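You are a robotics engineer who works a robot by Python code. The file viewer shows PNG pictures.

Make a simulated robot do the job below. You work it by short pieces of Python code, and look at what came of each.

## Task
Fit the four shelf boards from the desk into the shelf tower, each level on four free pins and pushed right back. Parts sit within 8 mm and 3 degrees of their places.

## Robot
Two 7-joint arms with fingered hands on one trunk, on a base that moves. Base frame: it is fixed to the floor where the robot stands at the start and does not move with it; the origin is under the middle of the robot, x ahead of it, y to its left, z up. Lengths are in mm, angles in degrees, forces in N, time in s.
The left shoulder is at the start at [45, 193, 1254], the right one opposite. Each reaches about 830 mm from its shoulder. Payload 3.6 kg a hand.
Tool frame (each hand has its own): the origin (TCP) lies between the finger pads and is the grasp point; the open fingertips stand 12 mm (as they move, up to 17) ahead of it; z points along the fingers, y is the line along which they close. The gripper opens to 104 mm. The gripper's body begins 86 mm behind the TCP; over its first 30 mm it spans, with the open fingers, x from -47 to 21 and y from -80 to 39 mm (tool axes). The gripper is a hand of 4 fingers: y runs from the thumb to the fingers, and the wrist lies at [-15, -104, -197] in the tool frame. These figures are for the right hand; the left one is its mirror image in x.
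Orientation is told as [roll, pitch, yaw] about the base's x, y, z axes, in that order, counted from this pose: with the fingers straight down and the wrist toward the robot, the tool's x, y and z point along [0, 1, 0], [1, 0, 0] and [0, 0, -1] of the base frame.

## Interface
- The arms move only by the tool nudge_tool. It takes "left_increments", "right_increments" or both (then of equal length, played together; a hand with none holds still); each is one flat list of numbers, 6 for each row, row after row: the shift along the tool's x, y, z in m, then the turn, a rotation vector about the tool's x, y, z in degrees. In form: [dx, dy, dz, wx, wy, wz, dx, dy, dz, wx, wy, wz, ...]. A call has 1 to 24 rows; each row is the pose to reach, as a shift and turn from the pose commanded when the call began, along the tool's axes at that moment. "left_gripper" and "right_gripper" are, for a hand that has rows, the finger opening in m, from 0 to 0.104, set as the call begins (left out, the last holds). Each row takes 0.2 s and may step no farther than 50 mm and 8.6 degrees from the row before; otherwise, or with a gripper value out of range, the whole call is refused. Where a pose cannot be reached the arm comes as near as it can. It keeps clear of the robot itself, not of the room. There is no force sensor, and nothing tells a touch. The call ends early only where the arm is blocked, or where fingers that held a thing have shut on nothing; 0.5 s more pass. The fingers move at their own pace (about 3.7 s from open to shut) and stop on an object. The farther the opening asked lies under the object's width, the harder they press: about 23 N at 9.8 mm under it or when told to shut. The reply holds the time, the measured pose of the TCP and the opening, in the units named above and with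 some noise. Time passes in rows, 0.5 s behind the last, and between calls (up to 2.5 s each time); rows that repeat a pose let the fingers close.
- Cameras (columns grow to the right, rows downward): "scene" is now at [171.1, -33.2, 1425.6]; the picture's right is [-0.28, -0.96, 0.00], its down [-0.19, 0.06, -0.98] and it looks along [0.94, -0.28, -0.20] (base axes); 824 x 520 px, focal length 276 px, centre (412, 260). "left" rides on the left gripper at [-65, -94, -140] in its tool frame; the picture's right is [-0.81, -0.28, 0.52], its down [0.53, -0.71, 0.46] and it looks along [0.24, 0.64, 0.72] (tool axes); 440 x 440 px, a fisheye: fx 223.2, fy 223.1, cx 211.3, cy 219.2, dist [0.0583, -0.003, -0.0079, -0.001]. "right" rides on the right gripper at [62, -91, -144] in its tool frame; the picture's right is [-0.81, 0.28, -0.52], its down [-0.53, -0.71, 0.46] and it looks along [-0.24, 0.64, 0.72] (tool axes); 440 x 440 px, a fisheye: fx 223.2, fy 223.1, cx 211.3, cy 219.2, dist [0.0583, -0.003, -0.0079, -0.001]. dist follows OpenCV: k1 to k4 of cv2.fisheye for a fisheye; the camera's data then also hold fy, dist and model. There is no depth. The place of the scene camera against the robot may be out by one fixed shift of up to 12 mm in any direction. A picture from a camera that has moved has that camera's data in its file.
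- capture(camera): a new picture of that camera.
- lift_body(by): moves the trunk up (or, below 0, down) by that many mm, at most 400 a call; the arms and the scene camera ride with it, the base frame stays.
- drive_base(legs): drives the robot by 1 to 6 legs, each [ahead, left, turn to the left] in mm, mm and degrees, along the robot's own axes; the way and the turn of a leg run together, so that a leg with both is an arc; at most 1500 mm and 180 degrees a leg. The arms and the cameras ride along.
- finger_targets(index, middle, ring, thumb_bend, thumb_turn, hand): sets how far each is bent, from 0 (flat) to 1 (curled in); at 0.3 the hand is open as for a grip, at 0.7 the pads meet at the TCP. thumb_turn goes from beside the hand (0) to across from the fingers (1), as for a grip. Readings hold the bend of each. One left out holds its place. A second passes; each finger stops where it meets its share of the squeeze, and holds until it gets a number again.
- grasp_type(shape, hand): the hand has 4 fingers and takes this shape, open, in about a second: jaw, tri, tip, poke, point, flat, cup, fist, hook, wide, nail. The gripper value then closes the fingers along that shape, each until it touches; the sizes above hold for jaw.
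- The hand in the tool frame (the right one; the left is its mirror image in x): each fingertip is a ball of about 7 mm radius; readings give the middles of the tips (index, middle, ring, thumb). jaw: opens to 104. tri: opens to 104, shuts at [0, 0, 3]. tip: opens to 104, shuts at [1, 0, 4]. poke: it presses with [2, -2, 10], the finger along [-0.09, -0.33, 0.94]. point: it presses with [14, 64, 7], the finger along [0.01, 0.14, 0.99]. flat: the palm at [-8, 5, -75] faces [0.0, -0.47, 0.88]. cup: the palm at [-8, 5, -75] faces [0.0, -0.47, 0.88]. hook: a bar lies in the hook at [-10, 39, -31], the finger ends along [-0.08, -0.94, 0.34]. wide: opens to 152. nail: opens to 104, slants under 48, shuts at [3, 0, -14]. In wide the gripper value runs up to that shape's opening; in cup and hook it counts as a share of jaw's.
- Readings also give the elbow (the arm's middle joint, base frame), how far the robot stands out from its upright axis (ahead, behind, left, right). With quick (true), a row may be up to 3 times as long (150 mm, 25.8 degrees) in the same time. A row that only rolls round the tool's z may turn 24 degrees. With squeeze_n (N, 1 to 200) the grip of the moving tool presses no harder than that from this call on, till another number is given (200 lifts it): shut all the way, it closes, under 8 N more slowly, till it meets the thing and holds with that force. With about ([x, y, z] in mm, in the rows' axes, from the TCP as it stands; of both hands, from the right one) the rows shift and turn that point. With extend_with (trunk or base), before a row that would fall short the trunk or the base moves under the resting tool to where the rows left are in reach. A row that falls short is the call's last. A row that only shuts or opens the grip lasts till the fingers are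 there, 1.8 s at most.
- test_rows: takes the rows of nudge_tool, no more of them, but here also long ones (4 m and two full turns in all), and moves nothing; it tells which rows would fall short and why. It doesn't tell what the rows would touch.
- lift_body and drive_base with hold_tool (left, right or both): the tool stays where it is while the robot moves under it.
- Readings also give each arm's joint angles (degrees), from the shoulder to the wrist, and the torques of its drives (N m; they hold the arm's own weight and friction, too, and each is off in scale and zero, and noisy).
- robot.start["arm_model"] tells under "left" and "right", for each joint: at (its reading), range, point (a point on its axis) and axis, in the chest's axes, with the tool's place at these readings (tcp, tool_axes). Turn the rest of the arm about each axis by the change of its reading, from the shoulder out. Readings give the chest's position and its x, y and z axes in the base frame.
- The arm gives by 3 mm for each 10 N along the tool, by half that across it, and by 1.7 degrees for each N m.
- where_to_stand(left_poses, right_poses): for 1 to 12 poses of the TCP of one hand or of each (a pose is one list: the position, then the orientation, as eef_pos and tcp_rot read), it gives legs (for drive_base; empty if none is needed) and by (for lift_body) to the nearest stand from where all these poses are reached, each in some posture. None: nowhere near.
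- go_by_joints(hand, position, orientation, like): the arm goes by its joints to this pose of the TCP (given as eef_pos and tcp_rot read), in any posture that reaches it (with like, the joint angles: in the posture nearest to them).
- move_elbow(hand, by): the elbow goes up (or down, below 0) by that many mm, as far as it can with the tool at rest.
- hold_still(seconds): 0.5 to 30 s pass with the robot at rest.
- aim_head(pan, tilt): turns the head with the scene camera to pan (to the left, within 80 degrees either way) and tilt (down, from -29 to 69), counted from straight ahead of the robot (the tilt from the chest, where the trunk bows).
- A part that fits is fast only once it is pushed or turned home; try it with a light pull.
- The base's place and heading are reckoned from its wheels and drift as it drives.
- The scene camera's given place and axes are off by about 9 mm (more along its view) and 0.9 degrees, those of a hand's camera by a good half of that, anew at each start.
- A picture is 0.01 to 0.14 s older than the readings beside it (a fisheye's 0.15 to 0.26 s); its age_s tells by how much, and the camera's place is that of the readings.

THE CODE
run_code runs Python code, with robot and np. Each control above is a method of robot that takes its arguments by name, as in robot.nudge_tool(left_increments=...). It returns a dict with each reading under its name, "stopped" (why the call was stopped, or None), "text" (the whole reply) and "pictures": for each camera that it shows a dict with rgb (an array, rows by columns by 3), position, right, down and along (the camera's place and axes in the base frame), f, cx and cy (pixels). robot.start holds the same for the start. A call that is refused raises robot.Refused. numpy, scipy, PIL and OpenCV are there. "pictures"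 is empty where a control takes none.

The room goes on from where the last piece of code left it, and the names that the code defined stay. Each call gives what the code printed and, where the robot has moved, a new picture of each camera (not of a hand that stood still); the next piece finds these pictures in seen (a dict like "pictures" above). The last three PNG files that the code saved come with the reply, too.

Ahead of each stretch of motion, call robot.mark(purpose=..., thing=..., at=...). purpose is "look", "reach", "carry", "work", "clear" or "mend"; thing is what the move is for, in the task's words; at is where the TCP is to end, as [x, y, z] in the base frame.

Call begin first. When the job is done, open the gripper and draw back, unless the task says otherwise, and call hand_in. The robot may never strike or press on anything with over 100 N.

Request:
begin()

```text
The code runs in /workdir/runs/start0.
t: 0.0
left_eef_pos: [419.2, -11.8, 982.1]
left_tcp_rot: [0.0, 0.0, 0.0]
left_width: 103.7
left_shape: jaw
left_bend: [0.3, 0.3, 0.3, 0.3, 0.97]
left_fingertips: [[-6.9, 57.5, 3.5], [10.5, 58.8, 3.9], [27.9, 60.0, -0.1], [0.5, -59.0, 1.8]]
left_joint angles: [50.2, 6.9, -47.8, 122.9, 0.3, -113.8, 48.2]
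left_joint torques: [11.64, -1.1, 3.65, 4.66, -0.5, 0.49, -0.03]
left_elbow: [219.9, 210.3, 994.5]
right_eef_pos: [341.1, -405.2, 981.0]
right_tcp_rot: [0.0, 0.0, 0.1]
right_width: 103.7
right_shape: jaw
right_bend: [0.3, 0.3, 0.3, 0.3, 0.97]
right_fingertips: [[6.1, 58.2, 2.9], [-11.1, 58.8, 3.6], [-28.5, 59.1, 0.2], [0.1, -58.6, 1.8]]
right_joint angles: [-5.9, 44.3, 39.8, 129.9, 55.7, -81.8, 5.6]
right_joint torques: [2.73, 9.45, 5.24, 3.37, 0.03, 0.66, 0.06]
right_elbow: [-25.2, -423.0, 1054.4]
trunk travel left (down, up): [-479.0, 57.0]
robot x, y, heading: [1.7, 0.1, 0.2]
stands out: [496.0, 260.0, 284.0, 499.0]
chest position: [26.7, 1.0, 1260.1]
chest axes: [[0.9451, 0.0, -0.3267], [0.0, 1.0, 0.0], [0.3267, 0.0, 0.9451]]
head pan, tilt: [-16.4, 11.2]
at 0 s; pictures: scene, right, left
```

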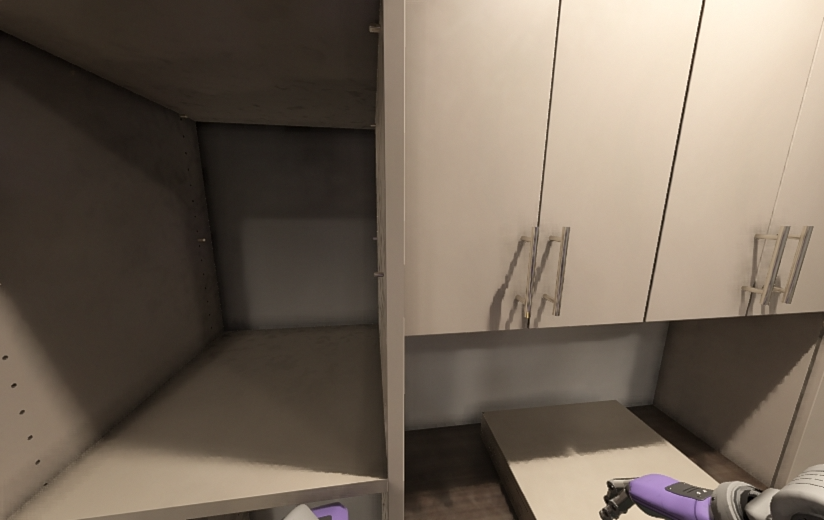

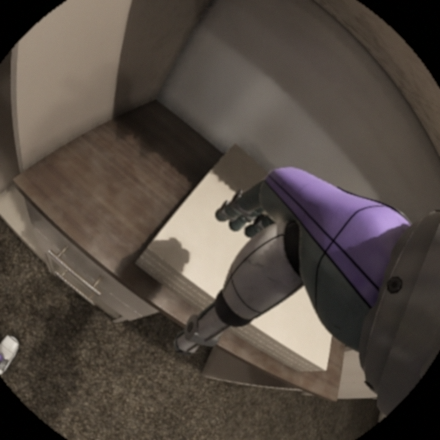

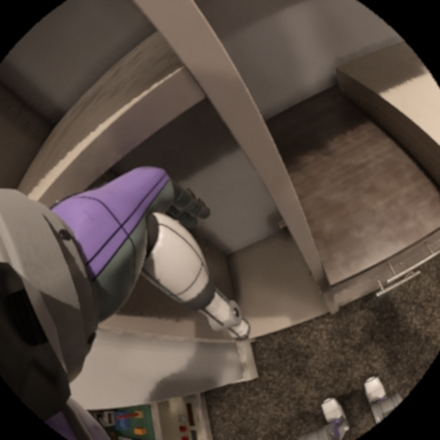

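```python
s=robot.start
for k,v in s.items():
    if k=='pictures':
        for c,p in v.items():
            print(c,{kk:(vv if kk!='rgb' else vv.shape) for kk,vv in p.items()})
    else: print(k,v)
print([m for m in dir(robot) if not m.startswith('_')])
import os; print(os.getcwd(), os.listdir('.'))
```

```text
stopped None
text t: 0.0
left_eef_pos: [419.2, -11.8, 982.1]
left_tcp_rot: [0.0, 0.0, 0.0]
left_width: 103.7
left_shape: jaw
left_bend: [0.3, 0.3, 0.3, 0.3, 0.97]
left_fingertips: [[-6.9, 57.5, 3.5], [10.5, 58.8, 3.9], [27.9, 60.0, -0.1], [0.5, -59.0, 1.8]]
left_joint angles: [50.2, 6.9, -47.8, 122.9, 0.3, -113.8, 48.2]
left_joint torques: [11.64, -1.1, 3.65, 4.66, -0.5, 0.49, -0.03]
left_elbow: [219.9, 210.3, 994.5]
right_eef_pos: [341.1, -405.2, 981.0]
right_tcp_rot: [0.0, 0.0, 0.1]
right_width: 103.7
right_shape: jaw
right_bend: [0.3, 0.3, 0.3, 0.3, 0.97]
right_fingertips: [[6.1, 58.2, 2.9], [-11.1, 58.8, 3.6], [-28.5, 59.1, 0.2], [0.1, -58.6, 1.8]]
right_joint angles: [-5.9, 44.3, 39.8, 129.9, 55.7, -81.8, 5.6]
right_joint torques: [2.73, 9.45, 5.24, 3.37, 0.03, 0.66, 0.06]
right_elbow: [-25.2, -423.0, 1054.4]
trunk travel left (down, up): [-479.0, 57.0]
robot x, y, heading: [1.7, 0.1, 0.2]
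stands out: [496.0, 260.0, 284.0, 499.0]
chest position: [26.7, 1.0, 1260.1]
chest axes: [[0.9451, 0.0, -0.3267], [0.0, 1.0, 0.0], [0.3267, 0.0, 0.9451]]
head pan, tilt: [-16.4, 11.2]
t 0.0
left_eef_pos [419.2, -11.8, 982.1]
left_tcp_rot [0.0, 0.0, 0.0]
left_width 103.7
left_shape jaw
left_bend [0.3, 0.3, 0.3, 0.3, 0.97]
left_fingertips [[-6.9, 57.5, 3.5], [10.5, 58.8, 3.9], [27.9, 60.0, -0.1], [0.5, -59.0, 1.8]]
left_joint angles [50.2, 6.9, -47.8, 122.9, 0.3, -113.8, 48.2]
left_joint torques [11.64, -1.1, 3.65, 4.66, -0.5, 0.49, -0.03]
left_elbow [219.9, 210.3, 994.5]
right_eef_pos [341.1, -405.2, 981.0]
right_tcp_rot [0.0, 0.0, 0.1]
right_width 103.7
right_shape jaw
right_bend [0.3, 0.3, 0.3, 0.3, 0.97]
right_fingertips [[6.1, 58.2, 2.9], [-11.1, 58.8, 3.6], [-28.5, 59.1, 0.2], [0.1, -58.6, 1.8]]
right_joint angles [-5.9, 44.3, 39.8, 129.9, 55.7, -81.8, 5.6]
right_joint torques [2.73, 9.45, 5.24, 3.37, 0.03, 0.66, 0.06]
right_elbow [-25.2, -423.0, 1054.4]
trunk travel left (down, up) [-479.0, 57.0]
robot x, y, heading [1.7, 0.1, 0.2]
stands out [496.0, 260.0, 284.0, 499.0]
chest position [26.7, 1.0, 1260.1]
chest axes [[0.9451, 0.0, -0.3267], [0.0, 1.0, 0.0], [0.3267, 0.0, 0.9451]]
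head pan, tilt [-16.4, 11.2]
scene {'position': array([ 171.1,  -33.2, 1425.6]), 'right': array([-0.2819, -0.9594,  0.    ]), 'down': array([-0.1871,  0.055 , -0.9808]), 'along': array([ 0.941 , -0.2765, -0.1951]), 'f': 276.1, 'cx': 412.0, 'cy': 260.0, 'age_s': 0.035, 'rgb': (520, 824, 3)}
right {'position': array([ 252.2, -343.5, 1123.7]), 'right': array([ 0.2752, -0.8115,  0.5154]), 'down': array([-0.7145, -0.5313, -0.4552]), 'along': array([ 0.6433, -0.243 , -0.7261]), 'f': 223.2, 'cx': 211.3, 'cy': 219.2, 'fy': 223.1, 'dist': array([ 0.0583, -0.003 , -0.0079, -0.001 ]), 'model': 'fisheye', 'age_s': 0.206, 'rgb': (440, 440, 3)}
left {'position': array([ 326.6,  -77.7, 1121.7]), 'right': array([-0.2764, -0.8108, -0.5159]), 'down': array([-0.7132,  0.5329, -0.4554]), 'along': array([ 0.6442,  0.2421, -0.7255]), 'f': 223.2, 'cx': 211.3, 'cy': 219.2, 'fy': 223.1, 'dist': array([ 0.0583, -0.003 , -0.0079, -0.001 ]), 'model': 'fisheye', 'age_s': 0.165, 'rgb': (440, 440, 3)}
arm_model {'left': {'at': [50.18, 6.88, -47.77, 122.86, 0.26, -113.82, 48.25], 'range': [[-66.0, 170.0], [-23.0, 147.0], [-147.0, 147.0], [2.0, 144.0], [-164.0, 164.0], [-115.0, 115.0], [-172.0, 172.0]], 'point': [[20.0, 124.6, 0.0], [20.0, 192.6, 0.0], [91.4, 203.8, -59.5], [272.4, 208.6, -185.0], [299.5, 137.0, -125.9], [300.5, 3.3, 17.2], [346.1, 3.3, -13.5]], 'axis': [[0.0, -1.0, 0.0], [0.6404, 0.0, 0.768], [-0.7625, -0.1199, 0.6358], [-0.4124, -0.6672, -0.6203], [-0.0051, 0.6826, -0.7308], [-0.4165, -0.6659, -0.619], [-0.8296, 0.0, 0.5583]], 'slides': [False, False, False, False, False, False, False], 'tcp': [463.6, -11.7, -135.1], 'tool_axes': [[0.0, 1.0, 0.0001], [0.9452, 0.0, 0.3266], [0.3266, 0.0001, -0.9452]]}, 'right': {'at': [-5.85, 44.27, 39.77, 129.86, 55.67, -81.79, 5.56], 'range': [[-66.0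, 170.0], [-23.0, 147.0], [-147.0, 147.0], [2.0, 144.0], [-164.0, 164.0], [-115.0, 115.0], [-172.0, 172.0]], 'point': [[20.0, -124.6, 0.0], [20.0, -192.6, 0.0], [13.2, -258.0, -66.7], [20.8, -423.8, -211.6], [96.0, -439.1, -152.7], [226.9, -420.3, -8.3], [272.5, -420.3, -39.0]], 'axis': [[0.0, -1.0, 0.0], [-0.9948, 0.0, 0.1019], [-0.073, -0.698, -0.7123], [-0.5817, -0.5504, 0.5989], [0.6686, 0.0958, 0.7374], [0.0545, -0.9953, 0.0799], [0.8294, 0.0006, -0.5586]], 'slides': [False, False, False, False, False, False, False], 'tcp': [390.0, -405.2, -160.7], 'tool_axes': [[-0.0003, 1.0, 0.0005], [0.9453, 0.0002, 0.3262], [0.3262, 0.0006, -0.9453]]}}
['Refused', 'start']
/workdir/runs/start0 ['now.json', '.link', '.new', '.mark', '.shown', 'printed.txt', 'pics']
at 0 s; pictures: none, as the robot has not moved
```

```python
import cv2, json
from PIL import Image
from scipy.spatial.transform import Rotation as Rot
np.set_printoptions(precision=1,suppress=True,linewidth=160)
P={}
P['s0']=robot.start['pictures']['scene'];P['r0']=robot.start['pictures']['right'];P['l0']=robot.start['pictures']['left']
def save(p,name,box=None,k=2,gam=0.6):
    im=p['rgb'] if isinstance(p,dict) else p
    im=np.asarray(im)
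    if box is not None:
        im=im[box[1]:box[3],box[0]:box[2]]
    im=(255*(im/255.)**gam).astype(np.uint8)
    im=cv2.resize(im,None,fx=k,fy=k,interpolation=cv2.INTER_CUBIC)
    Image.fromarray(im).save(name+'.png')
robot.mark(purpose='look',thing='shelf tower and shelf boards',at=[419,-12,982])
r=robot.aim_head(pan=-35,tilt=40)
print(r['text'])
P['s1']=r['pictures']['scene']
save(P['s1'],'a')
r=robot.aim_head(pan=5,tilt=45)
P['s2']=r['pictures']['scene']
save(P['s2'],'b')
r=robot.aim_head(pan=5,tilt=-20)
P['s3']=r['pictures']['scene']
save(P['s3'],'c')
for k in ['s1','s2','s3']: print({kk:vv for kk,vv in P[k].items() if kk!='rgb'})
```

```text
t: 1.3
left_eef_pos: [419.2, -11.8, 982.1]
left_tcp_rot: [0.0, 0.0, 0.0]
left_width: 103.7
left_shape: jaw
left_bend: [0.3, 0.3, 0.3, 0.3, 0.97]
left_fingertips: [[-6.9, 57.5, 3.5], [10.5, 58.8, 3.9], [27.9, 60.0, -0.1], [0.5, -59.0, 1.8]]
left_joint angles: [50.2, 6.9, -47.8, 122.9, 0.3, -113.8, 48.2]
left_joint torques: [11.21, -1.47, 3.44, 5.04, -0.46, 0.37, -0.05]
left_elbow: [219.9, 210.3, 994.5]
right_eef_pos: [341.1, -405.2, 981.0]
right_tcp_rot: [0.0, 0.0, 0.1]
right_width: 103.7
right_shape: jaw
right_bend: [0.3, 0.3, 0.3, 0.3, 0.97]
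right_fingertips: [[6.1, 58.2, 2.9], [-11.1, 58.8, 3.6], [-28.5, 59.1, 0.2], [0.1, -58.6, 1.8]]
right_joint angles: [-5.9, 44.3, 39.8, 129.9, 55.7, -81.8, 5.6]
right_joint torques: [2.89, 9.74, 5.44, 3.24, 0.02, 0.63, 0.01]
right_elbow: [-25.2, -423.0, 1054.4]
trunk travel left (down, up): [-479.0, 57.0]
robot x, y, heading: [1.7, 0.1, 0.2]
stands out: [496.0, 260.0, 283.0, 499.0]
chest position: [26.7, 1.0, 1260.1]
chest axes: [[0.9451, 0.0, -0.3267], [0.0, 1.0, 0.0], [0.3267, 0.0, 0.9451]]
head pan, tilt: [-35.0, 39.9]
Traceback (most recent call last):
  File "code2", line 19, in <module>
    P['s1']=r['pictures']['scene']
            ~~~~~~~~~~~~~^^^^^^^^^
KeyError: 'scene'
at 1 s; pictures: scene
```

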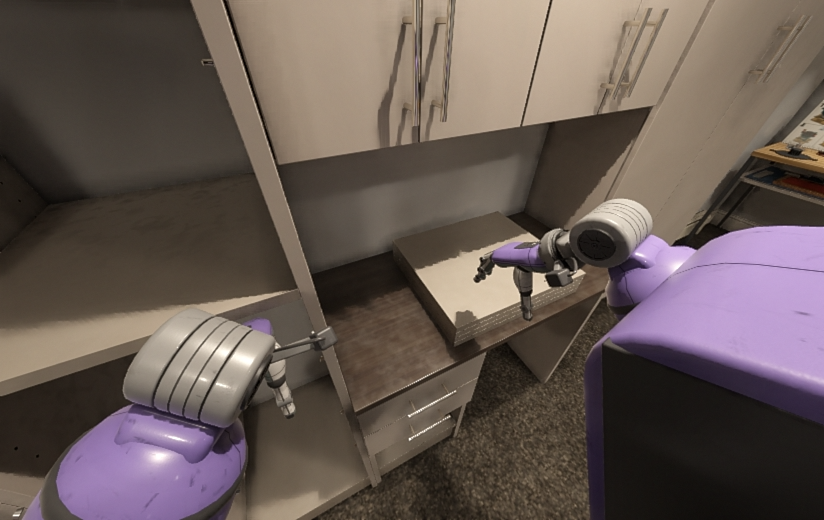

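```python
def cap(c='scene'):
    r=robot.capture(camera=c)
    return r['pictures'][c]
P['s1']=cap()
save(P['s1'],'a',box=(300,150,650,450),k=4,gam=0.8)
r=robot.aim_head(pan=5,tilt=45)
P['s2']=cap()
save(P['s2'],'b')
r=robot.aim_head(pan=5,tilt=-20)
P['s3']=cap()
save(P['s3'],'c')
for k in ['s1','s2','s3']: print({kk:vv for kk,vv in P[k].items() if kk!='rgb'})
```

```text
{'position': array([ 143.6,  -59.8, 1368.9]), 'right': array([-0.6, -0.8,  0. ]), 'down': array([-0.5,  0.4, -0.8]), 'along': array([ 0.6, -0.4, -0.6]), 'f': 276.1, 'cx': 412.0, 'cy': 260.0, 'age_s': 0.027}
{'position': array([ 156.8,    8.6, 1359.8]), 'right': array([ 0.1, -1. ,  0. ]), 'down': array([-0.7, -0.1, -0.7]), 'along': array([ 0.7,  0.1, -0.7]), 'f': 276.1, 'cx': 412.0, 'cy': 260.0, 'age_s': 0.024}
{'position': array([ 157.4,    8.6, 1486. ]), 'right': array([ 0.1, -1. ,  0. ]), 'down': array([ 0.3,  0. , -0.9]), 'along': array([0.9, 0.1, 0.3]), 'f': 276.1, 'cx': 412.0, 'cy': 260.0, 'age_s': 0.045}
at 5 s; pictures: scene, a.png, b.png, c.png
```

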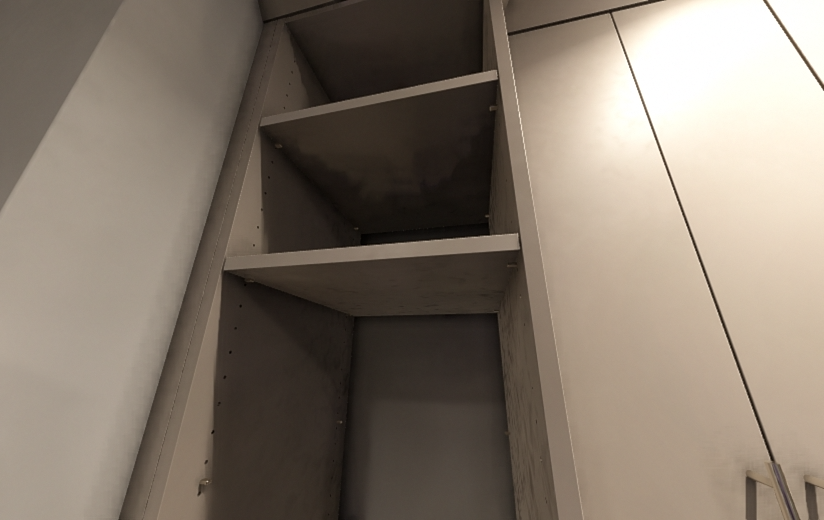

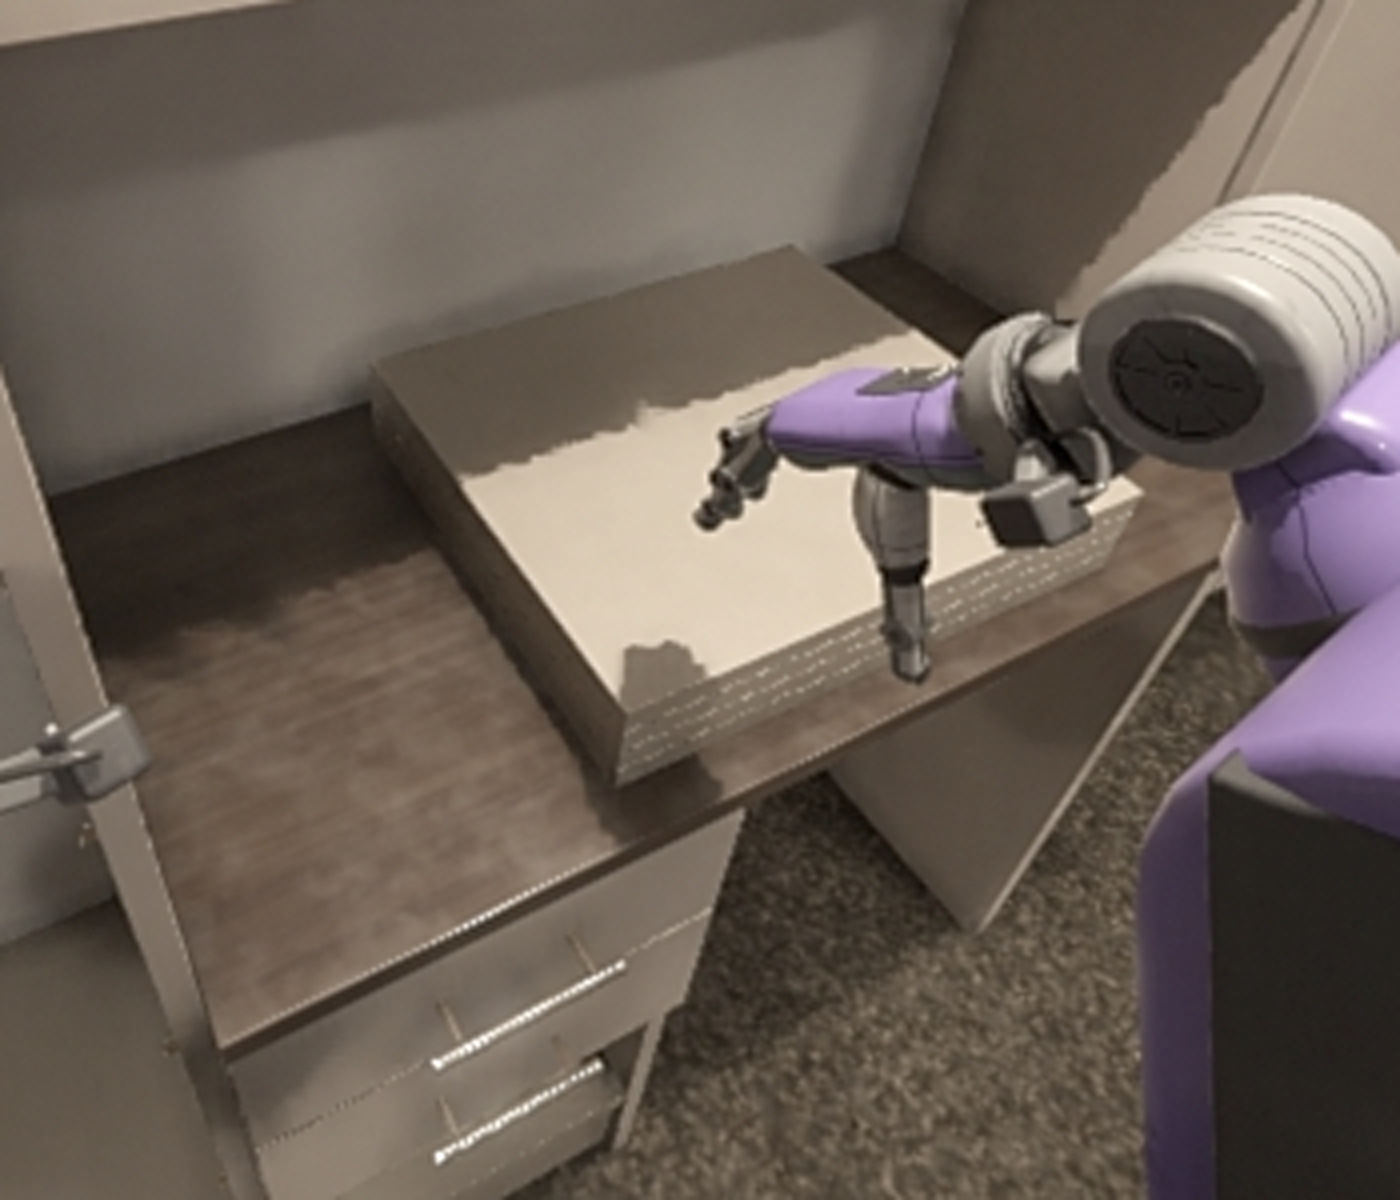

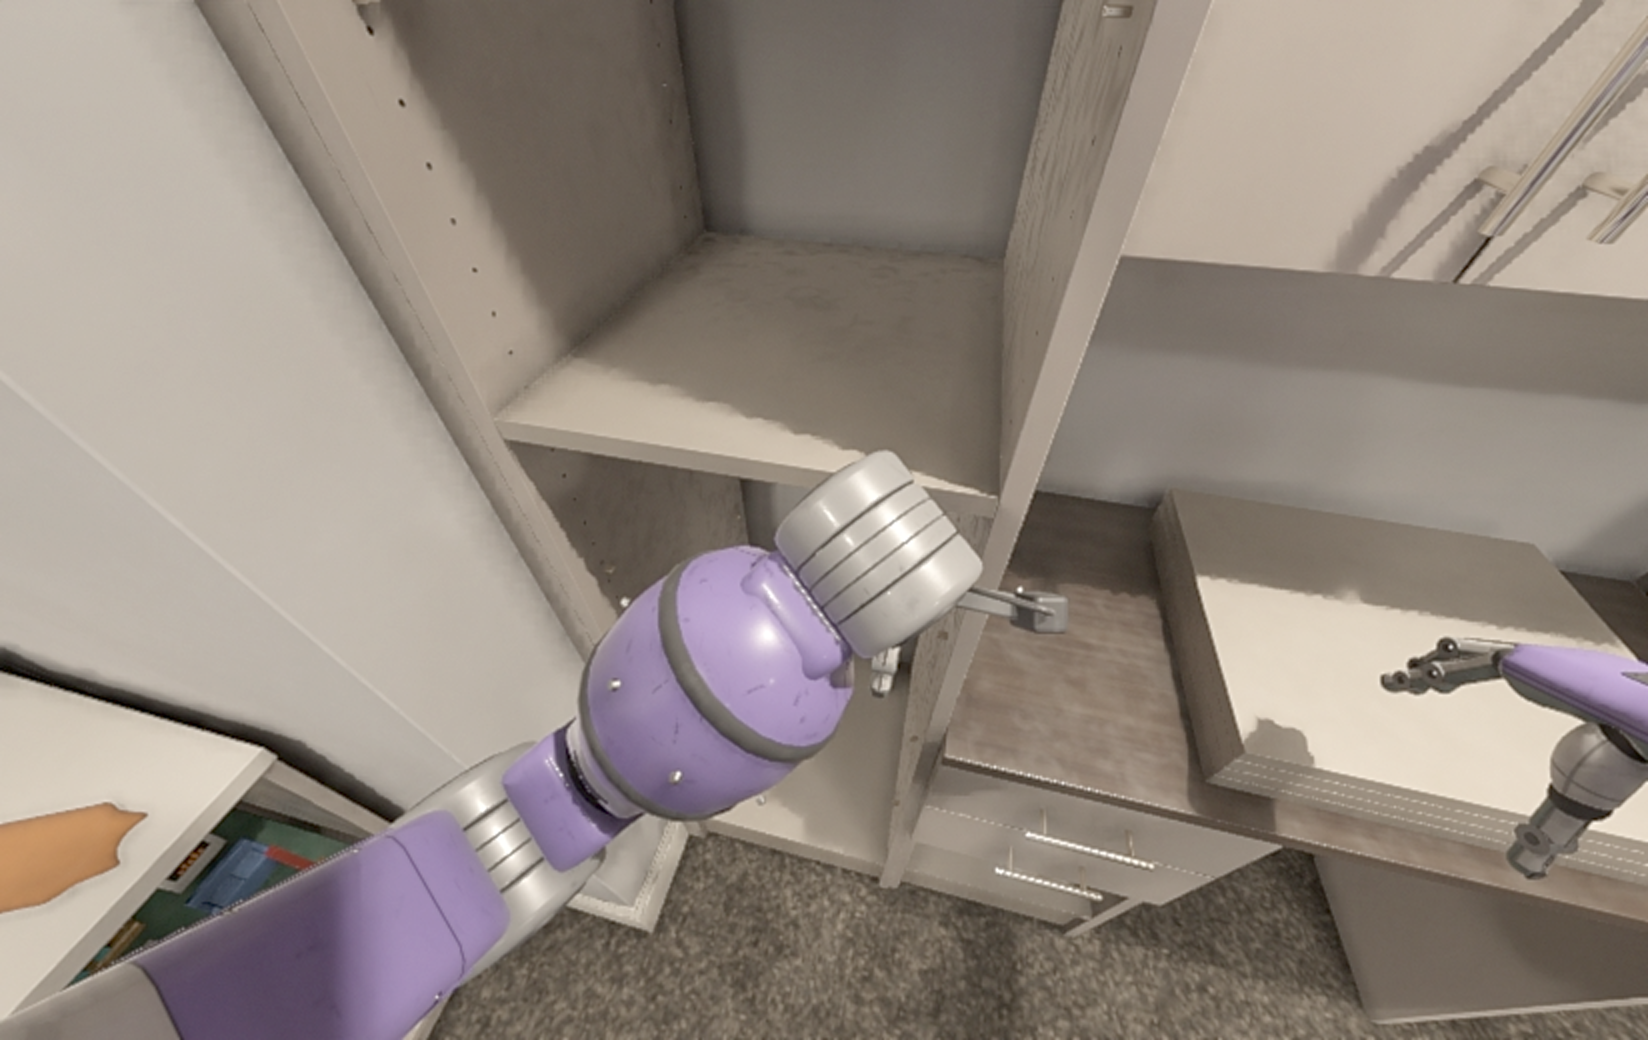

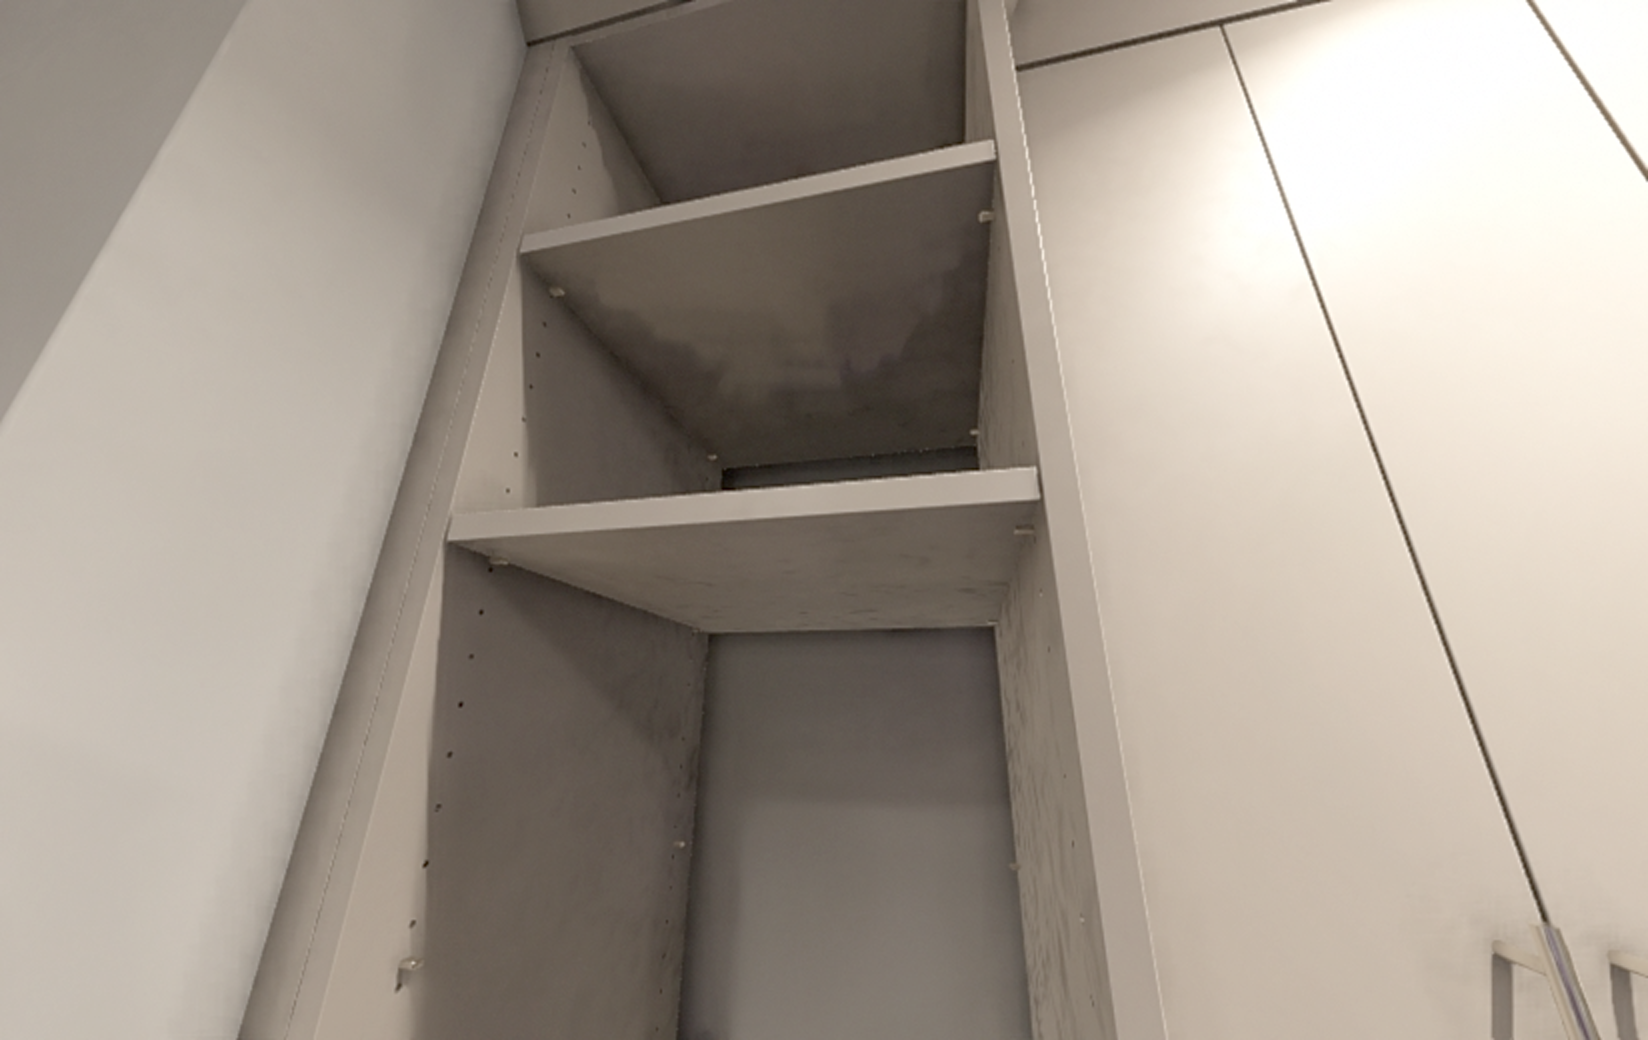

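```python
np.set_printoptions(precision=3,suppress=True,linewidth=160)
def ray(p,u,v):
    if p.get('model')=='fisheye':
        K=np.array([[p['f'],0,p['cx']],[0,p['fy'],p['cy']],[0,0,1.]])
        x=(u-p['cx'])/p['f'];y=(v-p['cy'])/p['fy']
        td=np.hypot(x,y);th=td;k=p['dist']
        for _ in range(30):
            f=th*(1+k[0]*th**2+k[1]*th**4+k[2]*th**6+k[3]*th**8)-td
            df=1+3*k[0]*th**2+5*k[1]*th**4+7*k[2]*th**6+9*k[3]*th**8
            th-=f/df
        s=np.sin(th)/max(td,1e-9)
        d=x*s*p['right']+y*s*p['down']+np.cos(th)*p['along']
    else:
        d=(u-p['cx'])/p['f']*p['right']+(v-p['cy'])/p['f']*p['down']+p['along']
    return np.array(p['position'],float),d/np.linalg.norm(d)
def proj(p,X):
    X=np.atleast_2d(np.array(X,float))-p['position']
    x=X@p['right'];y=X@p['down'];z=X@p['along']
    if p.get('model')=='fisheye':
        r=np.hypot(x,y);th=np.arctan2(r,z);k=p['dist']
        td=th*(1+k[0]*th**2+k[1]*th**4+k[2]*th**6+k[3]*th**8)
        return np.c_[p['cx']+p['f']*td*x/np.maximum(r,1e-9),p['cy']+p['fy']*td*y/np.maximum(r,1e-9)]
    z=np.where(z>1,z,np.nan)
    return np.c_[p['cx']+p['f']*x/z,p['cy']+p['f']*y/z]
def tri(*obs):
    A=np.zeros((3,3));b=np.zeros(3)
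    for k,u,v in obs:
        o,d=ray(P[k],u,v);M=np.eye(3)-np.outer(d,d);A+=M;b+=M@o
    X=np.linalg.solve(A,b)
    return X.round(1),[ (proj(P[k],X)[0]-[u,v]).round(1).tolist() for k,u,v in obs]
def hit(k,u,v,ax,val):
    o,d=ray(P[k] if isinstance(k,str) else k,u,v);return (o+d*(val-o[ax])/d[ax]).round(1)
def grid(p,name,box=None,k=4,gam=0.6,step=20,pts=None,lines=None):
    if isinstance(p,str): p=P[p]
    im=np.asarray(p['rgb'])
    if box is None: box=(0,0,im.shape[1],im.shape[0])
    im=im[box[1]:box[3],box[0]:box[2]]
    im=(255*(im/255.)**gam).astype(np.uint8)
    im=cv2.resize(im,None,fx=k,fy=k,interpolation=cv2.INTER_CUBIC)
    f=lambda u,v:(int(round((u-box[0]+.5)*k-.5)),int(round((v-box[1]+.5)*k-.5)))
    for u in range((box[0]+step-1)//step*step,box[2],step):
        x=f(u,0)[0];cv2.line(im,(x,0),(x,8),(255,255,0),1);cv2.putText(im,str(u),(x-12,20),0,0.4,(255,255,0),1)
        for v in range((box[1]+step-1)//step*step,box[3],step):
            cv2.circle(im,f(u,v),1,(0,255,255),-1)
    for v in range((box[1]+step-1)//step*step,box[3],step):
        y=f(0,v)[1];cv2.line(im,(0,y),(8,y),(255,255,0),1);cv2.putText(im,str(v),(10,y+4),0,0.4,(255,255,0),1)
    if pts is not None:
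        for q in proj(p,pts):
            if np.all(np.isfinite(q)) and abs(q).max()<5000: cv2.circle(im,f(*q),6,(255,0,0),1)
    if lines is not None:
        for a,b in lines:
            q=proj(p,np.linspace(a,b,30))
            for i in range(29):
                if np.all(np.isfinite(q[i:i+2])) and abs(q[i:i+2]).max()<5000: cv2.line(im,f(*q[i]),f(*q[i+1]),(0,255,0),1)
    Image.fromarray(im).save(name+'.png')
print('pin RF',tri(('s0',378,274),('s1',207,62.5),('s2',558,5.5)))
print('pin LB',tri(('s0',202,240),('s3',340,422)))
print('pin LF',tri(('s2',184,3),('s3',205,482)))
print('shelf RF top',tri(('s0',387,479),('s1',299,289),('s2',498.5,248)))
print('desk LF',tri(('s1',356,412),('s2',472,378),('l0',329,285)))
print('stack LF top',tri(('s1',456,328),('s2',622,376.5),('r0',145,252)))
print('stack LB top',tri(('s1',393,241),('s2',585,245),('r0',235,146),('l0',337,67),('s0',483,412)))
print('stack RF top',tri(('s1',585,272),('r0',328,368)))
print('stack RB top',tri(('s1',498,211),('s2',767,272),('s0',617,400)))
grid('r0','a',k=3);grid('l0','b',k=3)
```

```text
pin RF (array([ 474.3,  -82.7, 1347.6]), [[0.6, 1.0], [0.7, -0.5], [-1.4, -1.3]])
pin LB (array([ 883.7,  241.8, 1349.2]), [[-0.6, 0.4], [0.5, -0.4]])
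pin LF (array([ 548.7,  297.6, 1344.4]), [[-2.2, -0.1], [2.0, -0.3]])
shelf RF top (array([ 438.7,  -82.8, 1107. ]), [[1.6, -0.2], [-1.4, -0.8], [-0.6, 1.0]])
desk LF (array([400.3, -97.4, 771.7]), [[-1.4, 0.1], [0.2, 0.8], [1.1, -0.8]])
stack LF top (array([ 398.4, -366.3,  836.1]), [[1.4, 2.1], [0.4, 2.2], [3.2, -5.6]])
stack LB top (array([ 796.9, -437.6,  819.9]), [[-0.6, 0.7], [-1.4, 0.3], [1.6, 0.2], [-0.2, -1.8], [0.3, 1.3]])
stack RF top (array([ 332.3, -781.7,  848.7]), [[0.0, 0.0], [0.0, -0.0]])
stack RB top (array([ 703.3, -841.3,  846.2]), [[-0.7, 0.4], [-0.1, -0.3], [1.2, -0.1]])
at 5 s; pictures: a.png, b.png
```

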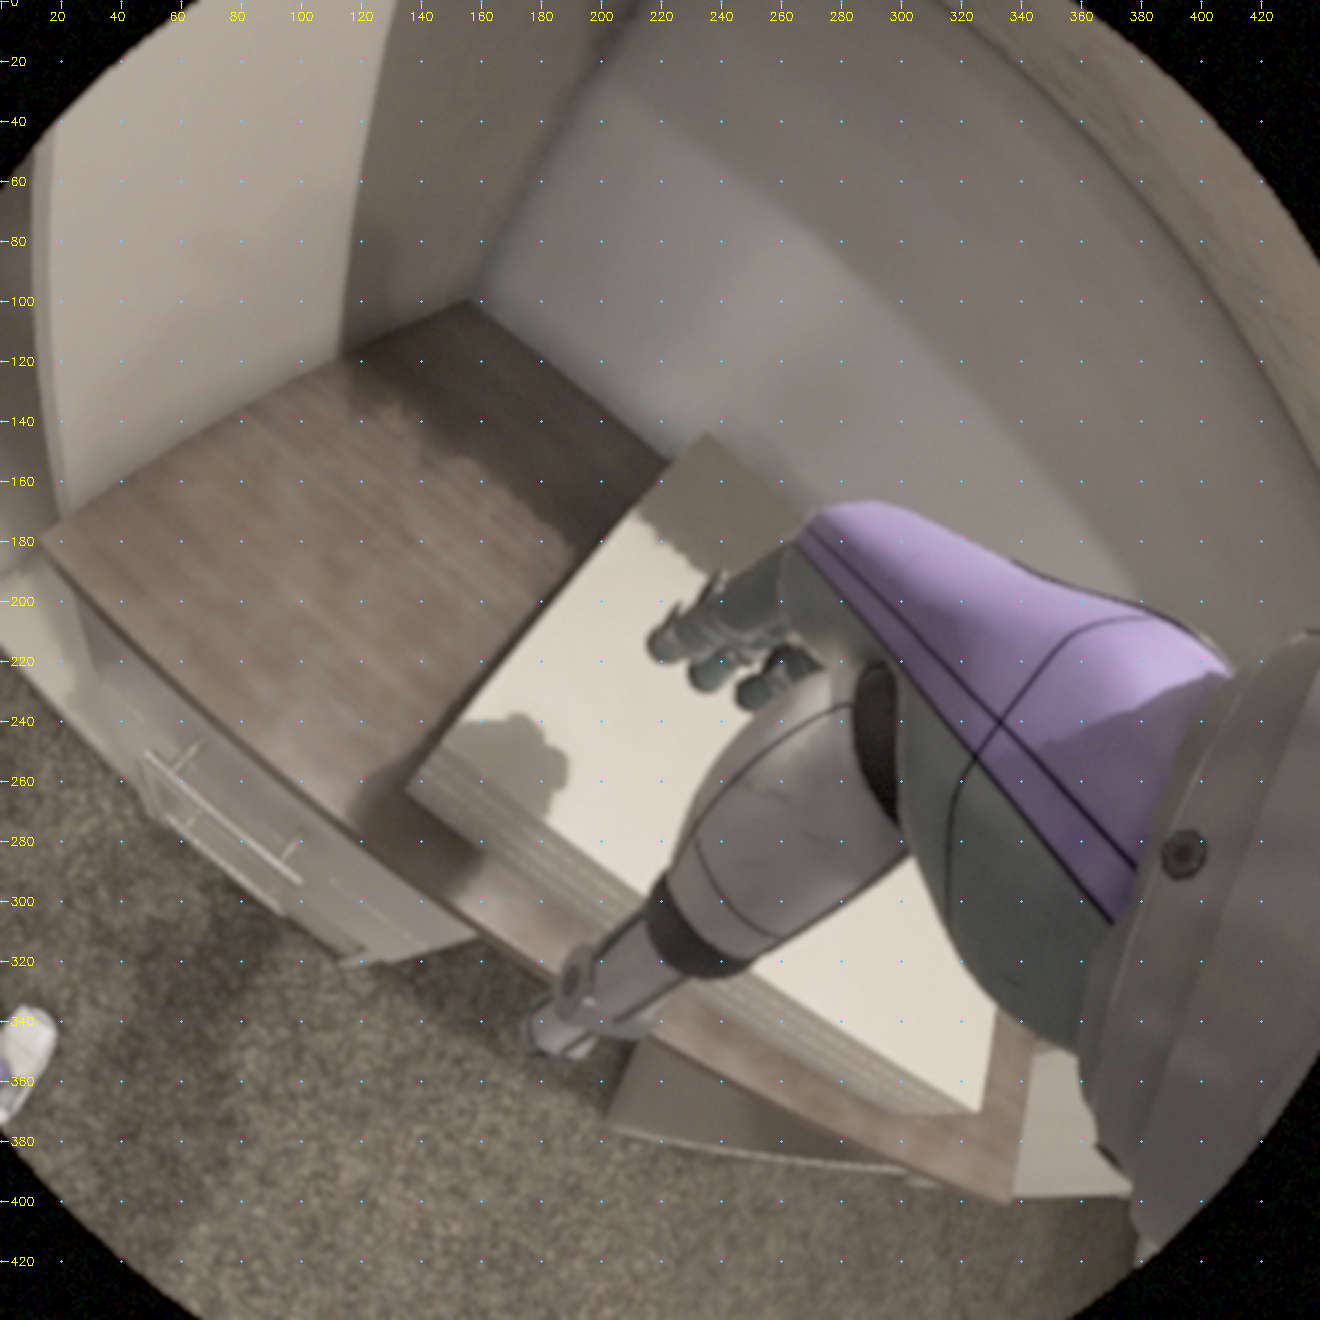

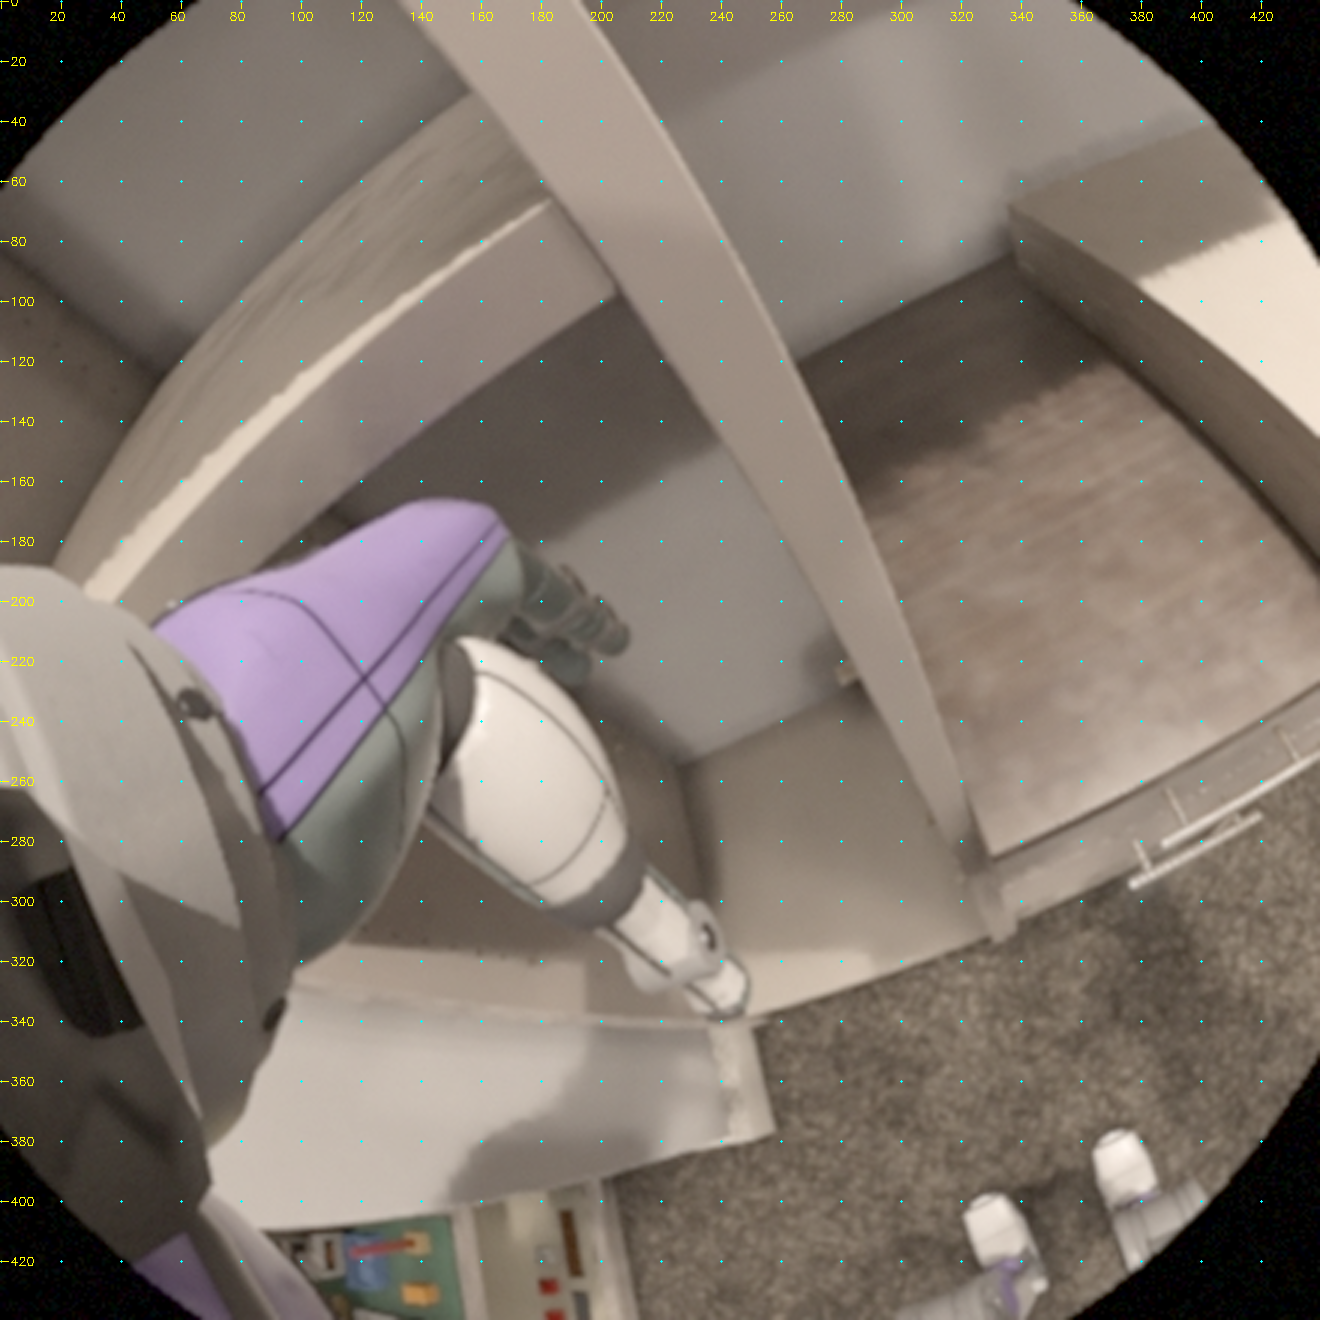

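```python
robot.mark(purpose='look',thing='floor room around the robot',at=[419,-12,982])
r=robot.aim_head(pan=80,tilt=25)
P['s4']=cap()
r=robot.aim_head(pan=-80,tilt=25)
P['s5']=cap()
grid('s4','a',k=2,step=40);grid('s5','b',k=2,step=40)
r=robot.capture(camera='scene');print(r['text'])
```

```text
taken
at 9 s; pictures: scene, a.png, b.png
```

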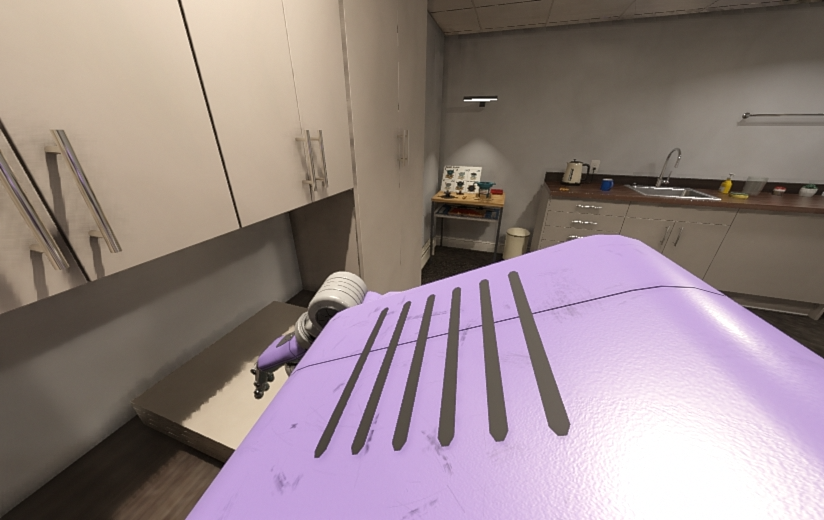

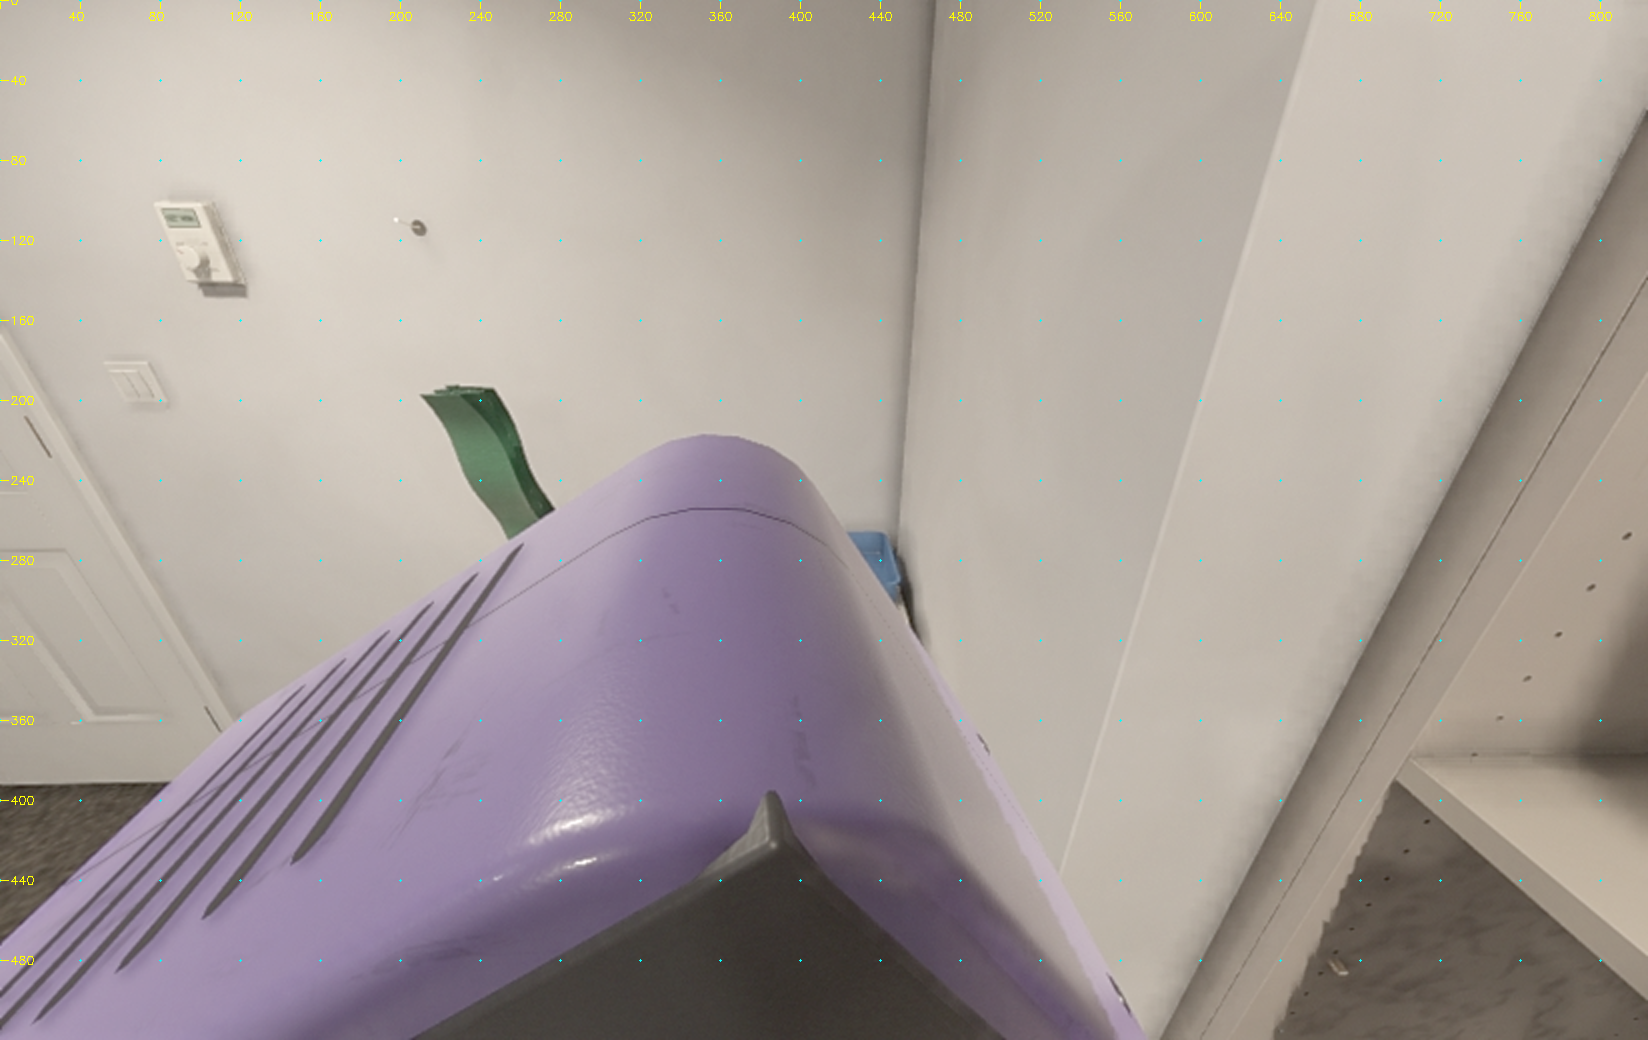

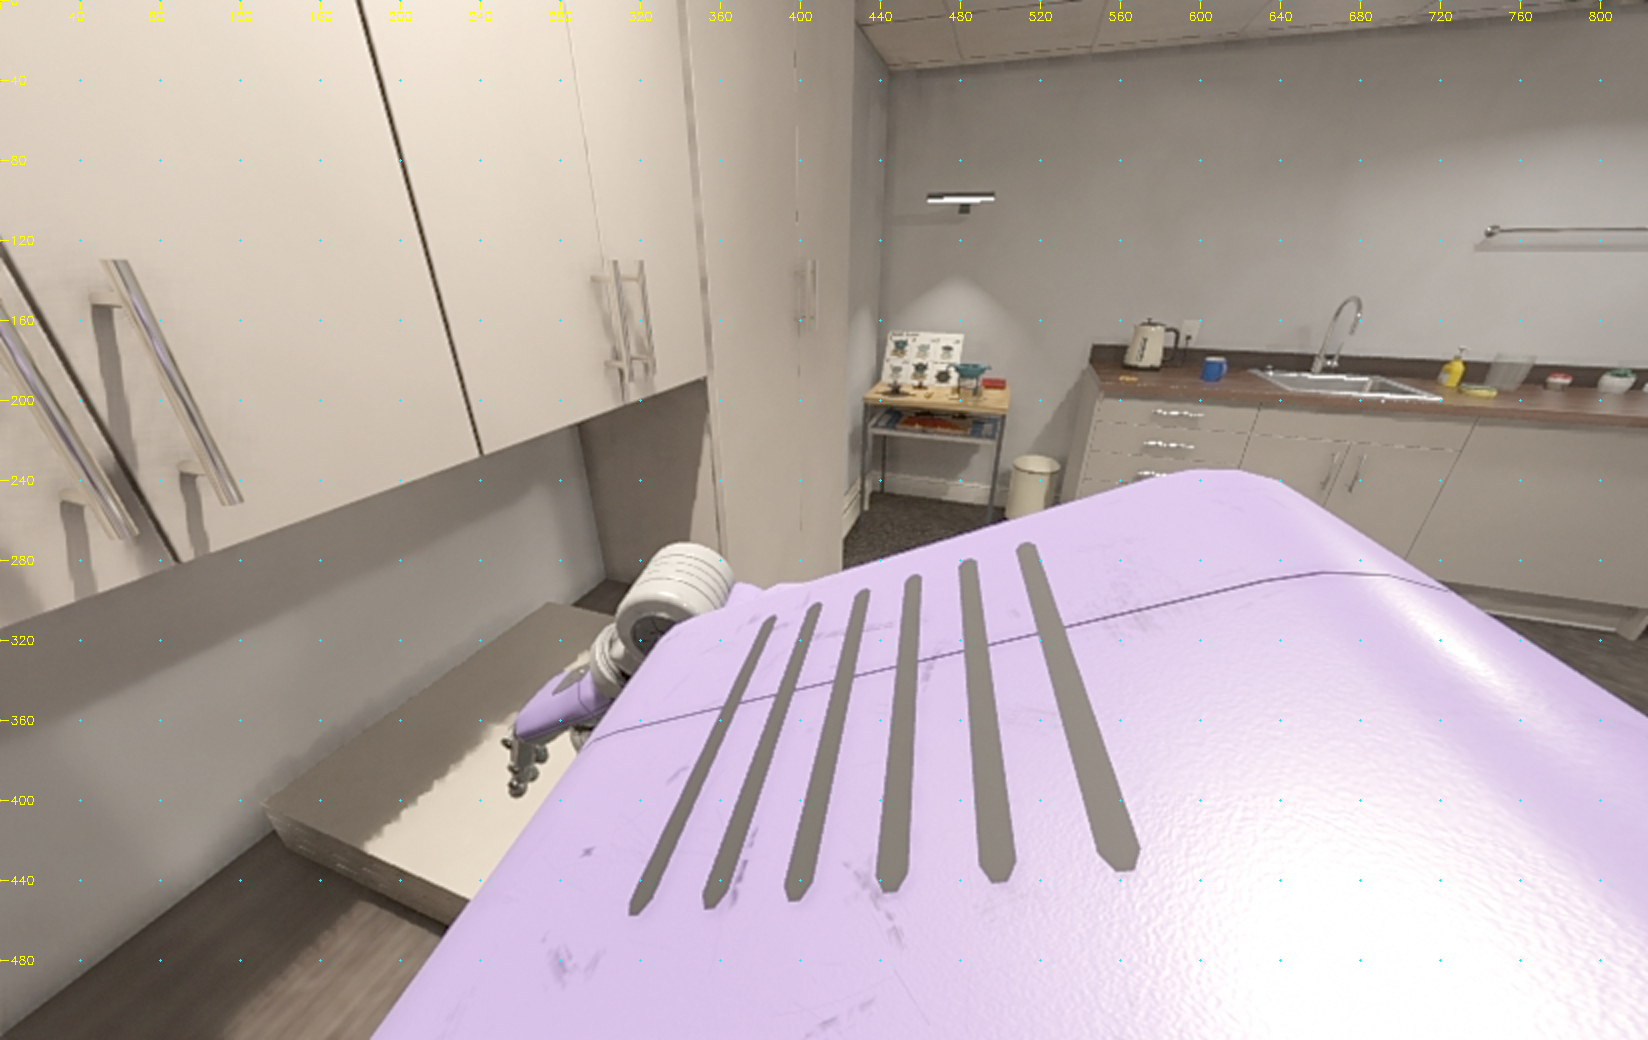

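```python
def capavg(c,n=4):
    ps=[cap(c) for _ in range(n)]
    p=dict(ps[-1]);p['rgb']=np.mean([q['rgb'].astype(float) for q in ps],0).round().astype(np.uint8)
    return p
P['r0']=capavg('right');P['l0']=capavg('left')
print(P['r0']['position'],P['l0']['position'])
grid('s2','a',box=(160,0,620,460),k=3);grid('s1','b',box=(290,190,620,500),k=4);grid('s3','c',box=(180,50,600,520),k=3)
```

```text
[ 252.2 -343.5 1123.7] [ 326.6  -77.7 1121.7]
at 9 s; pictures: a.png, b.png, c.png
```

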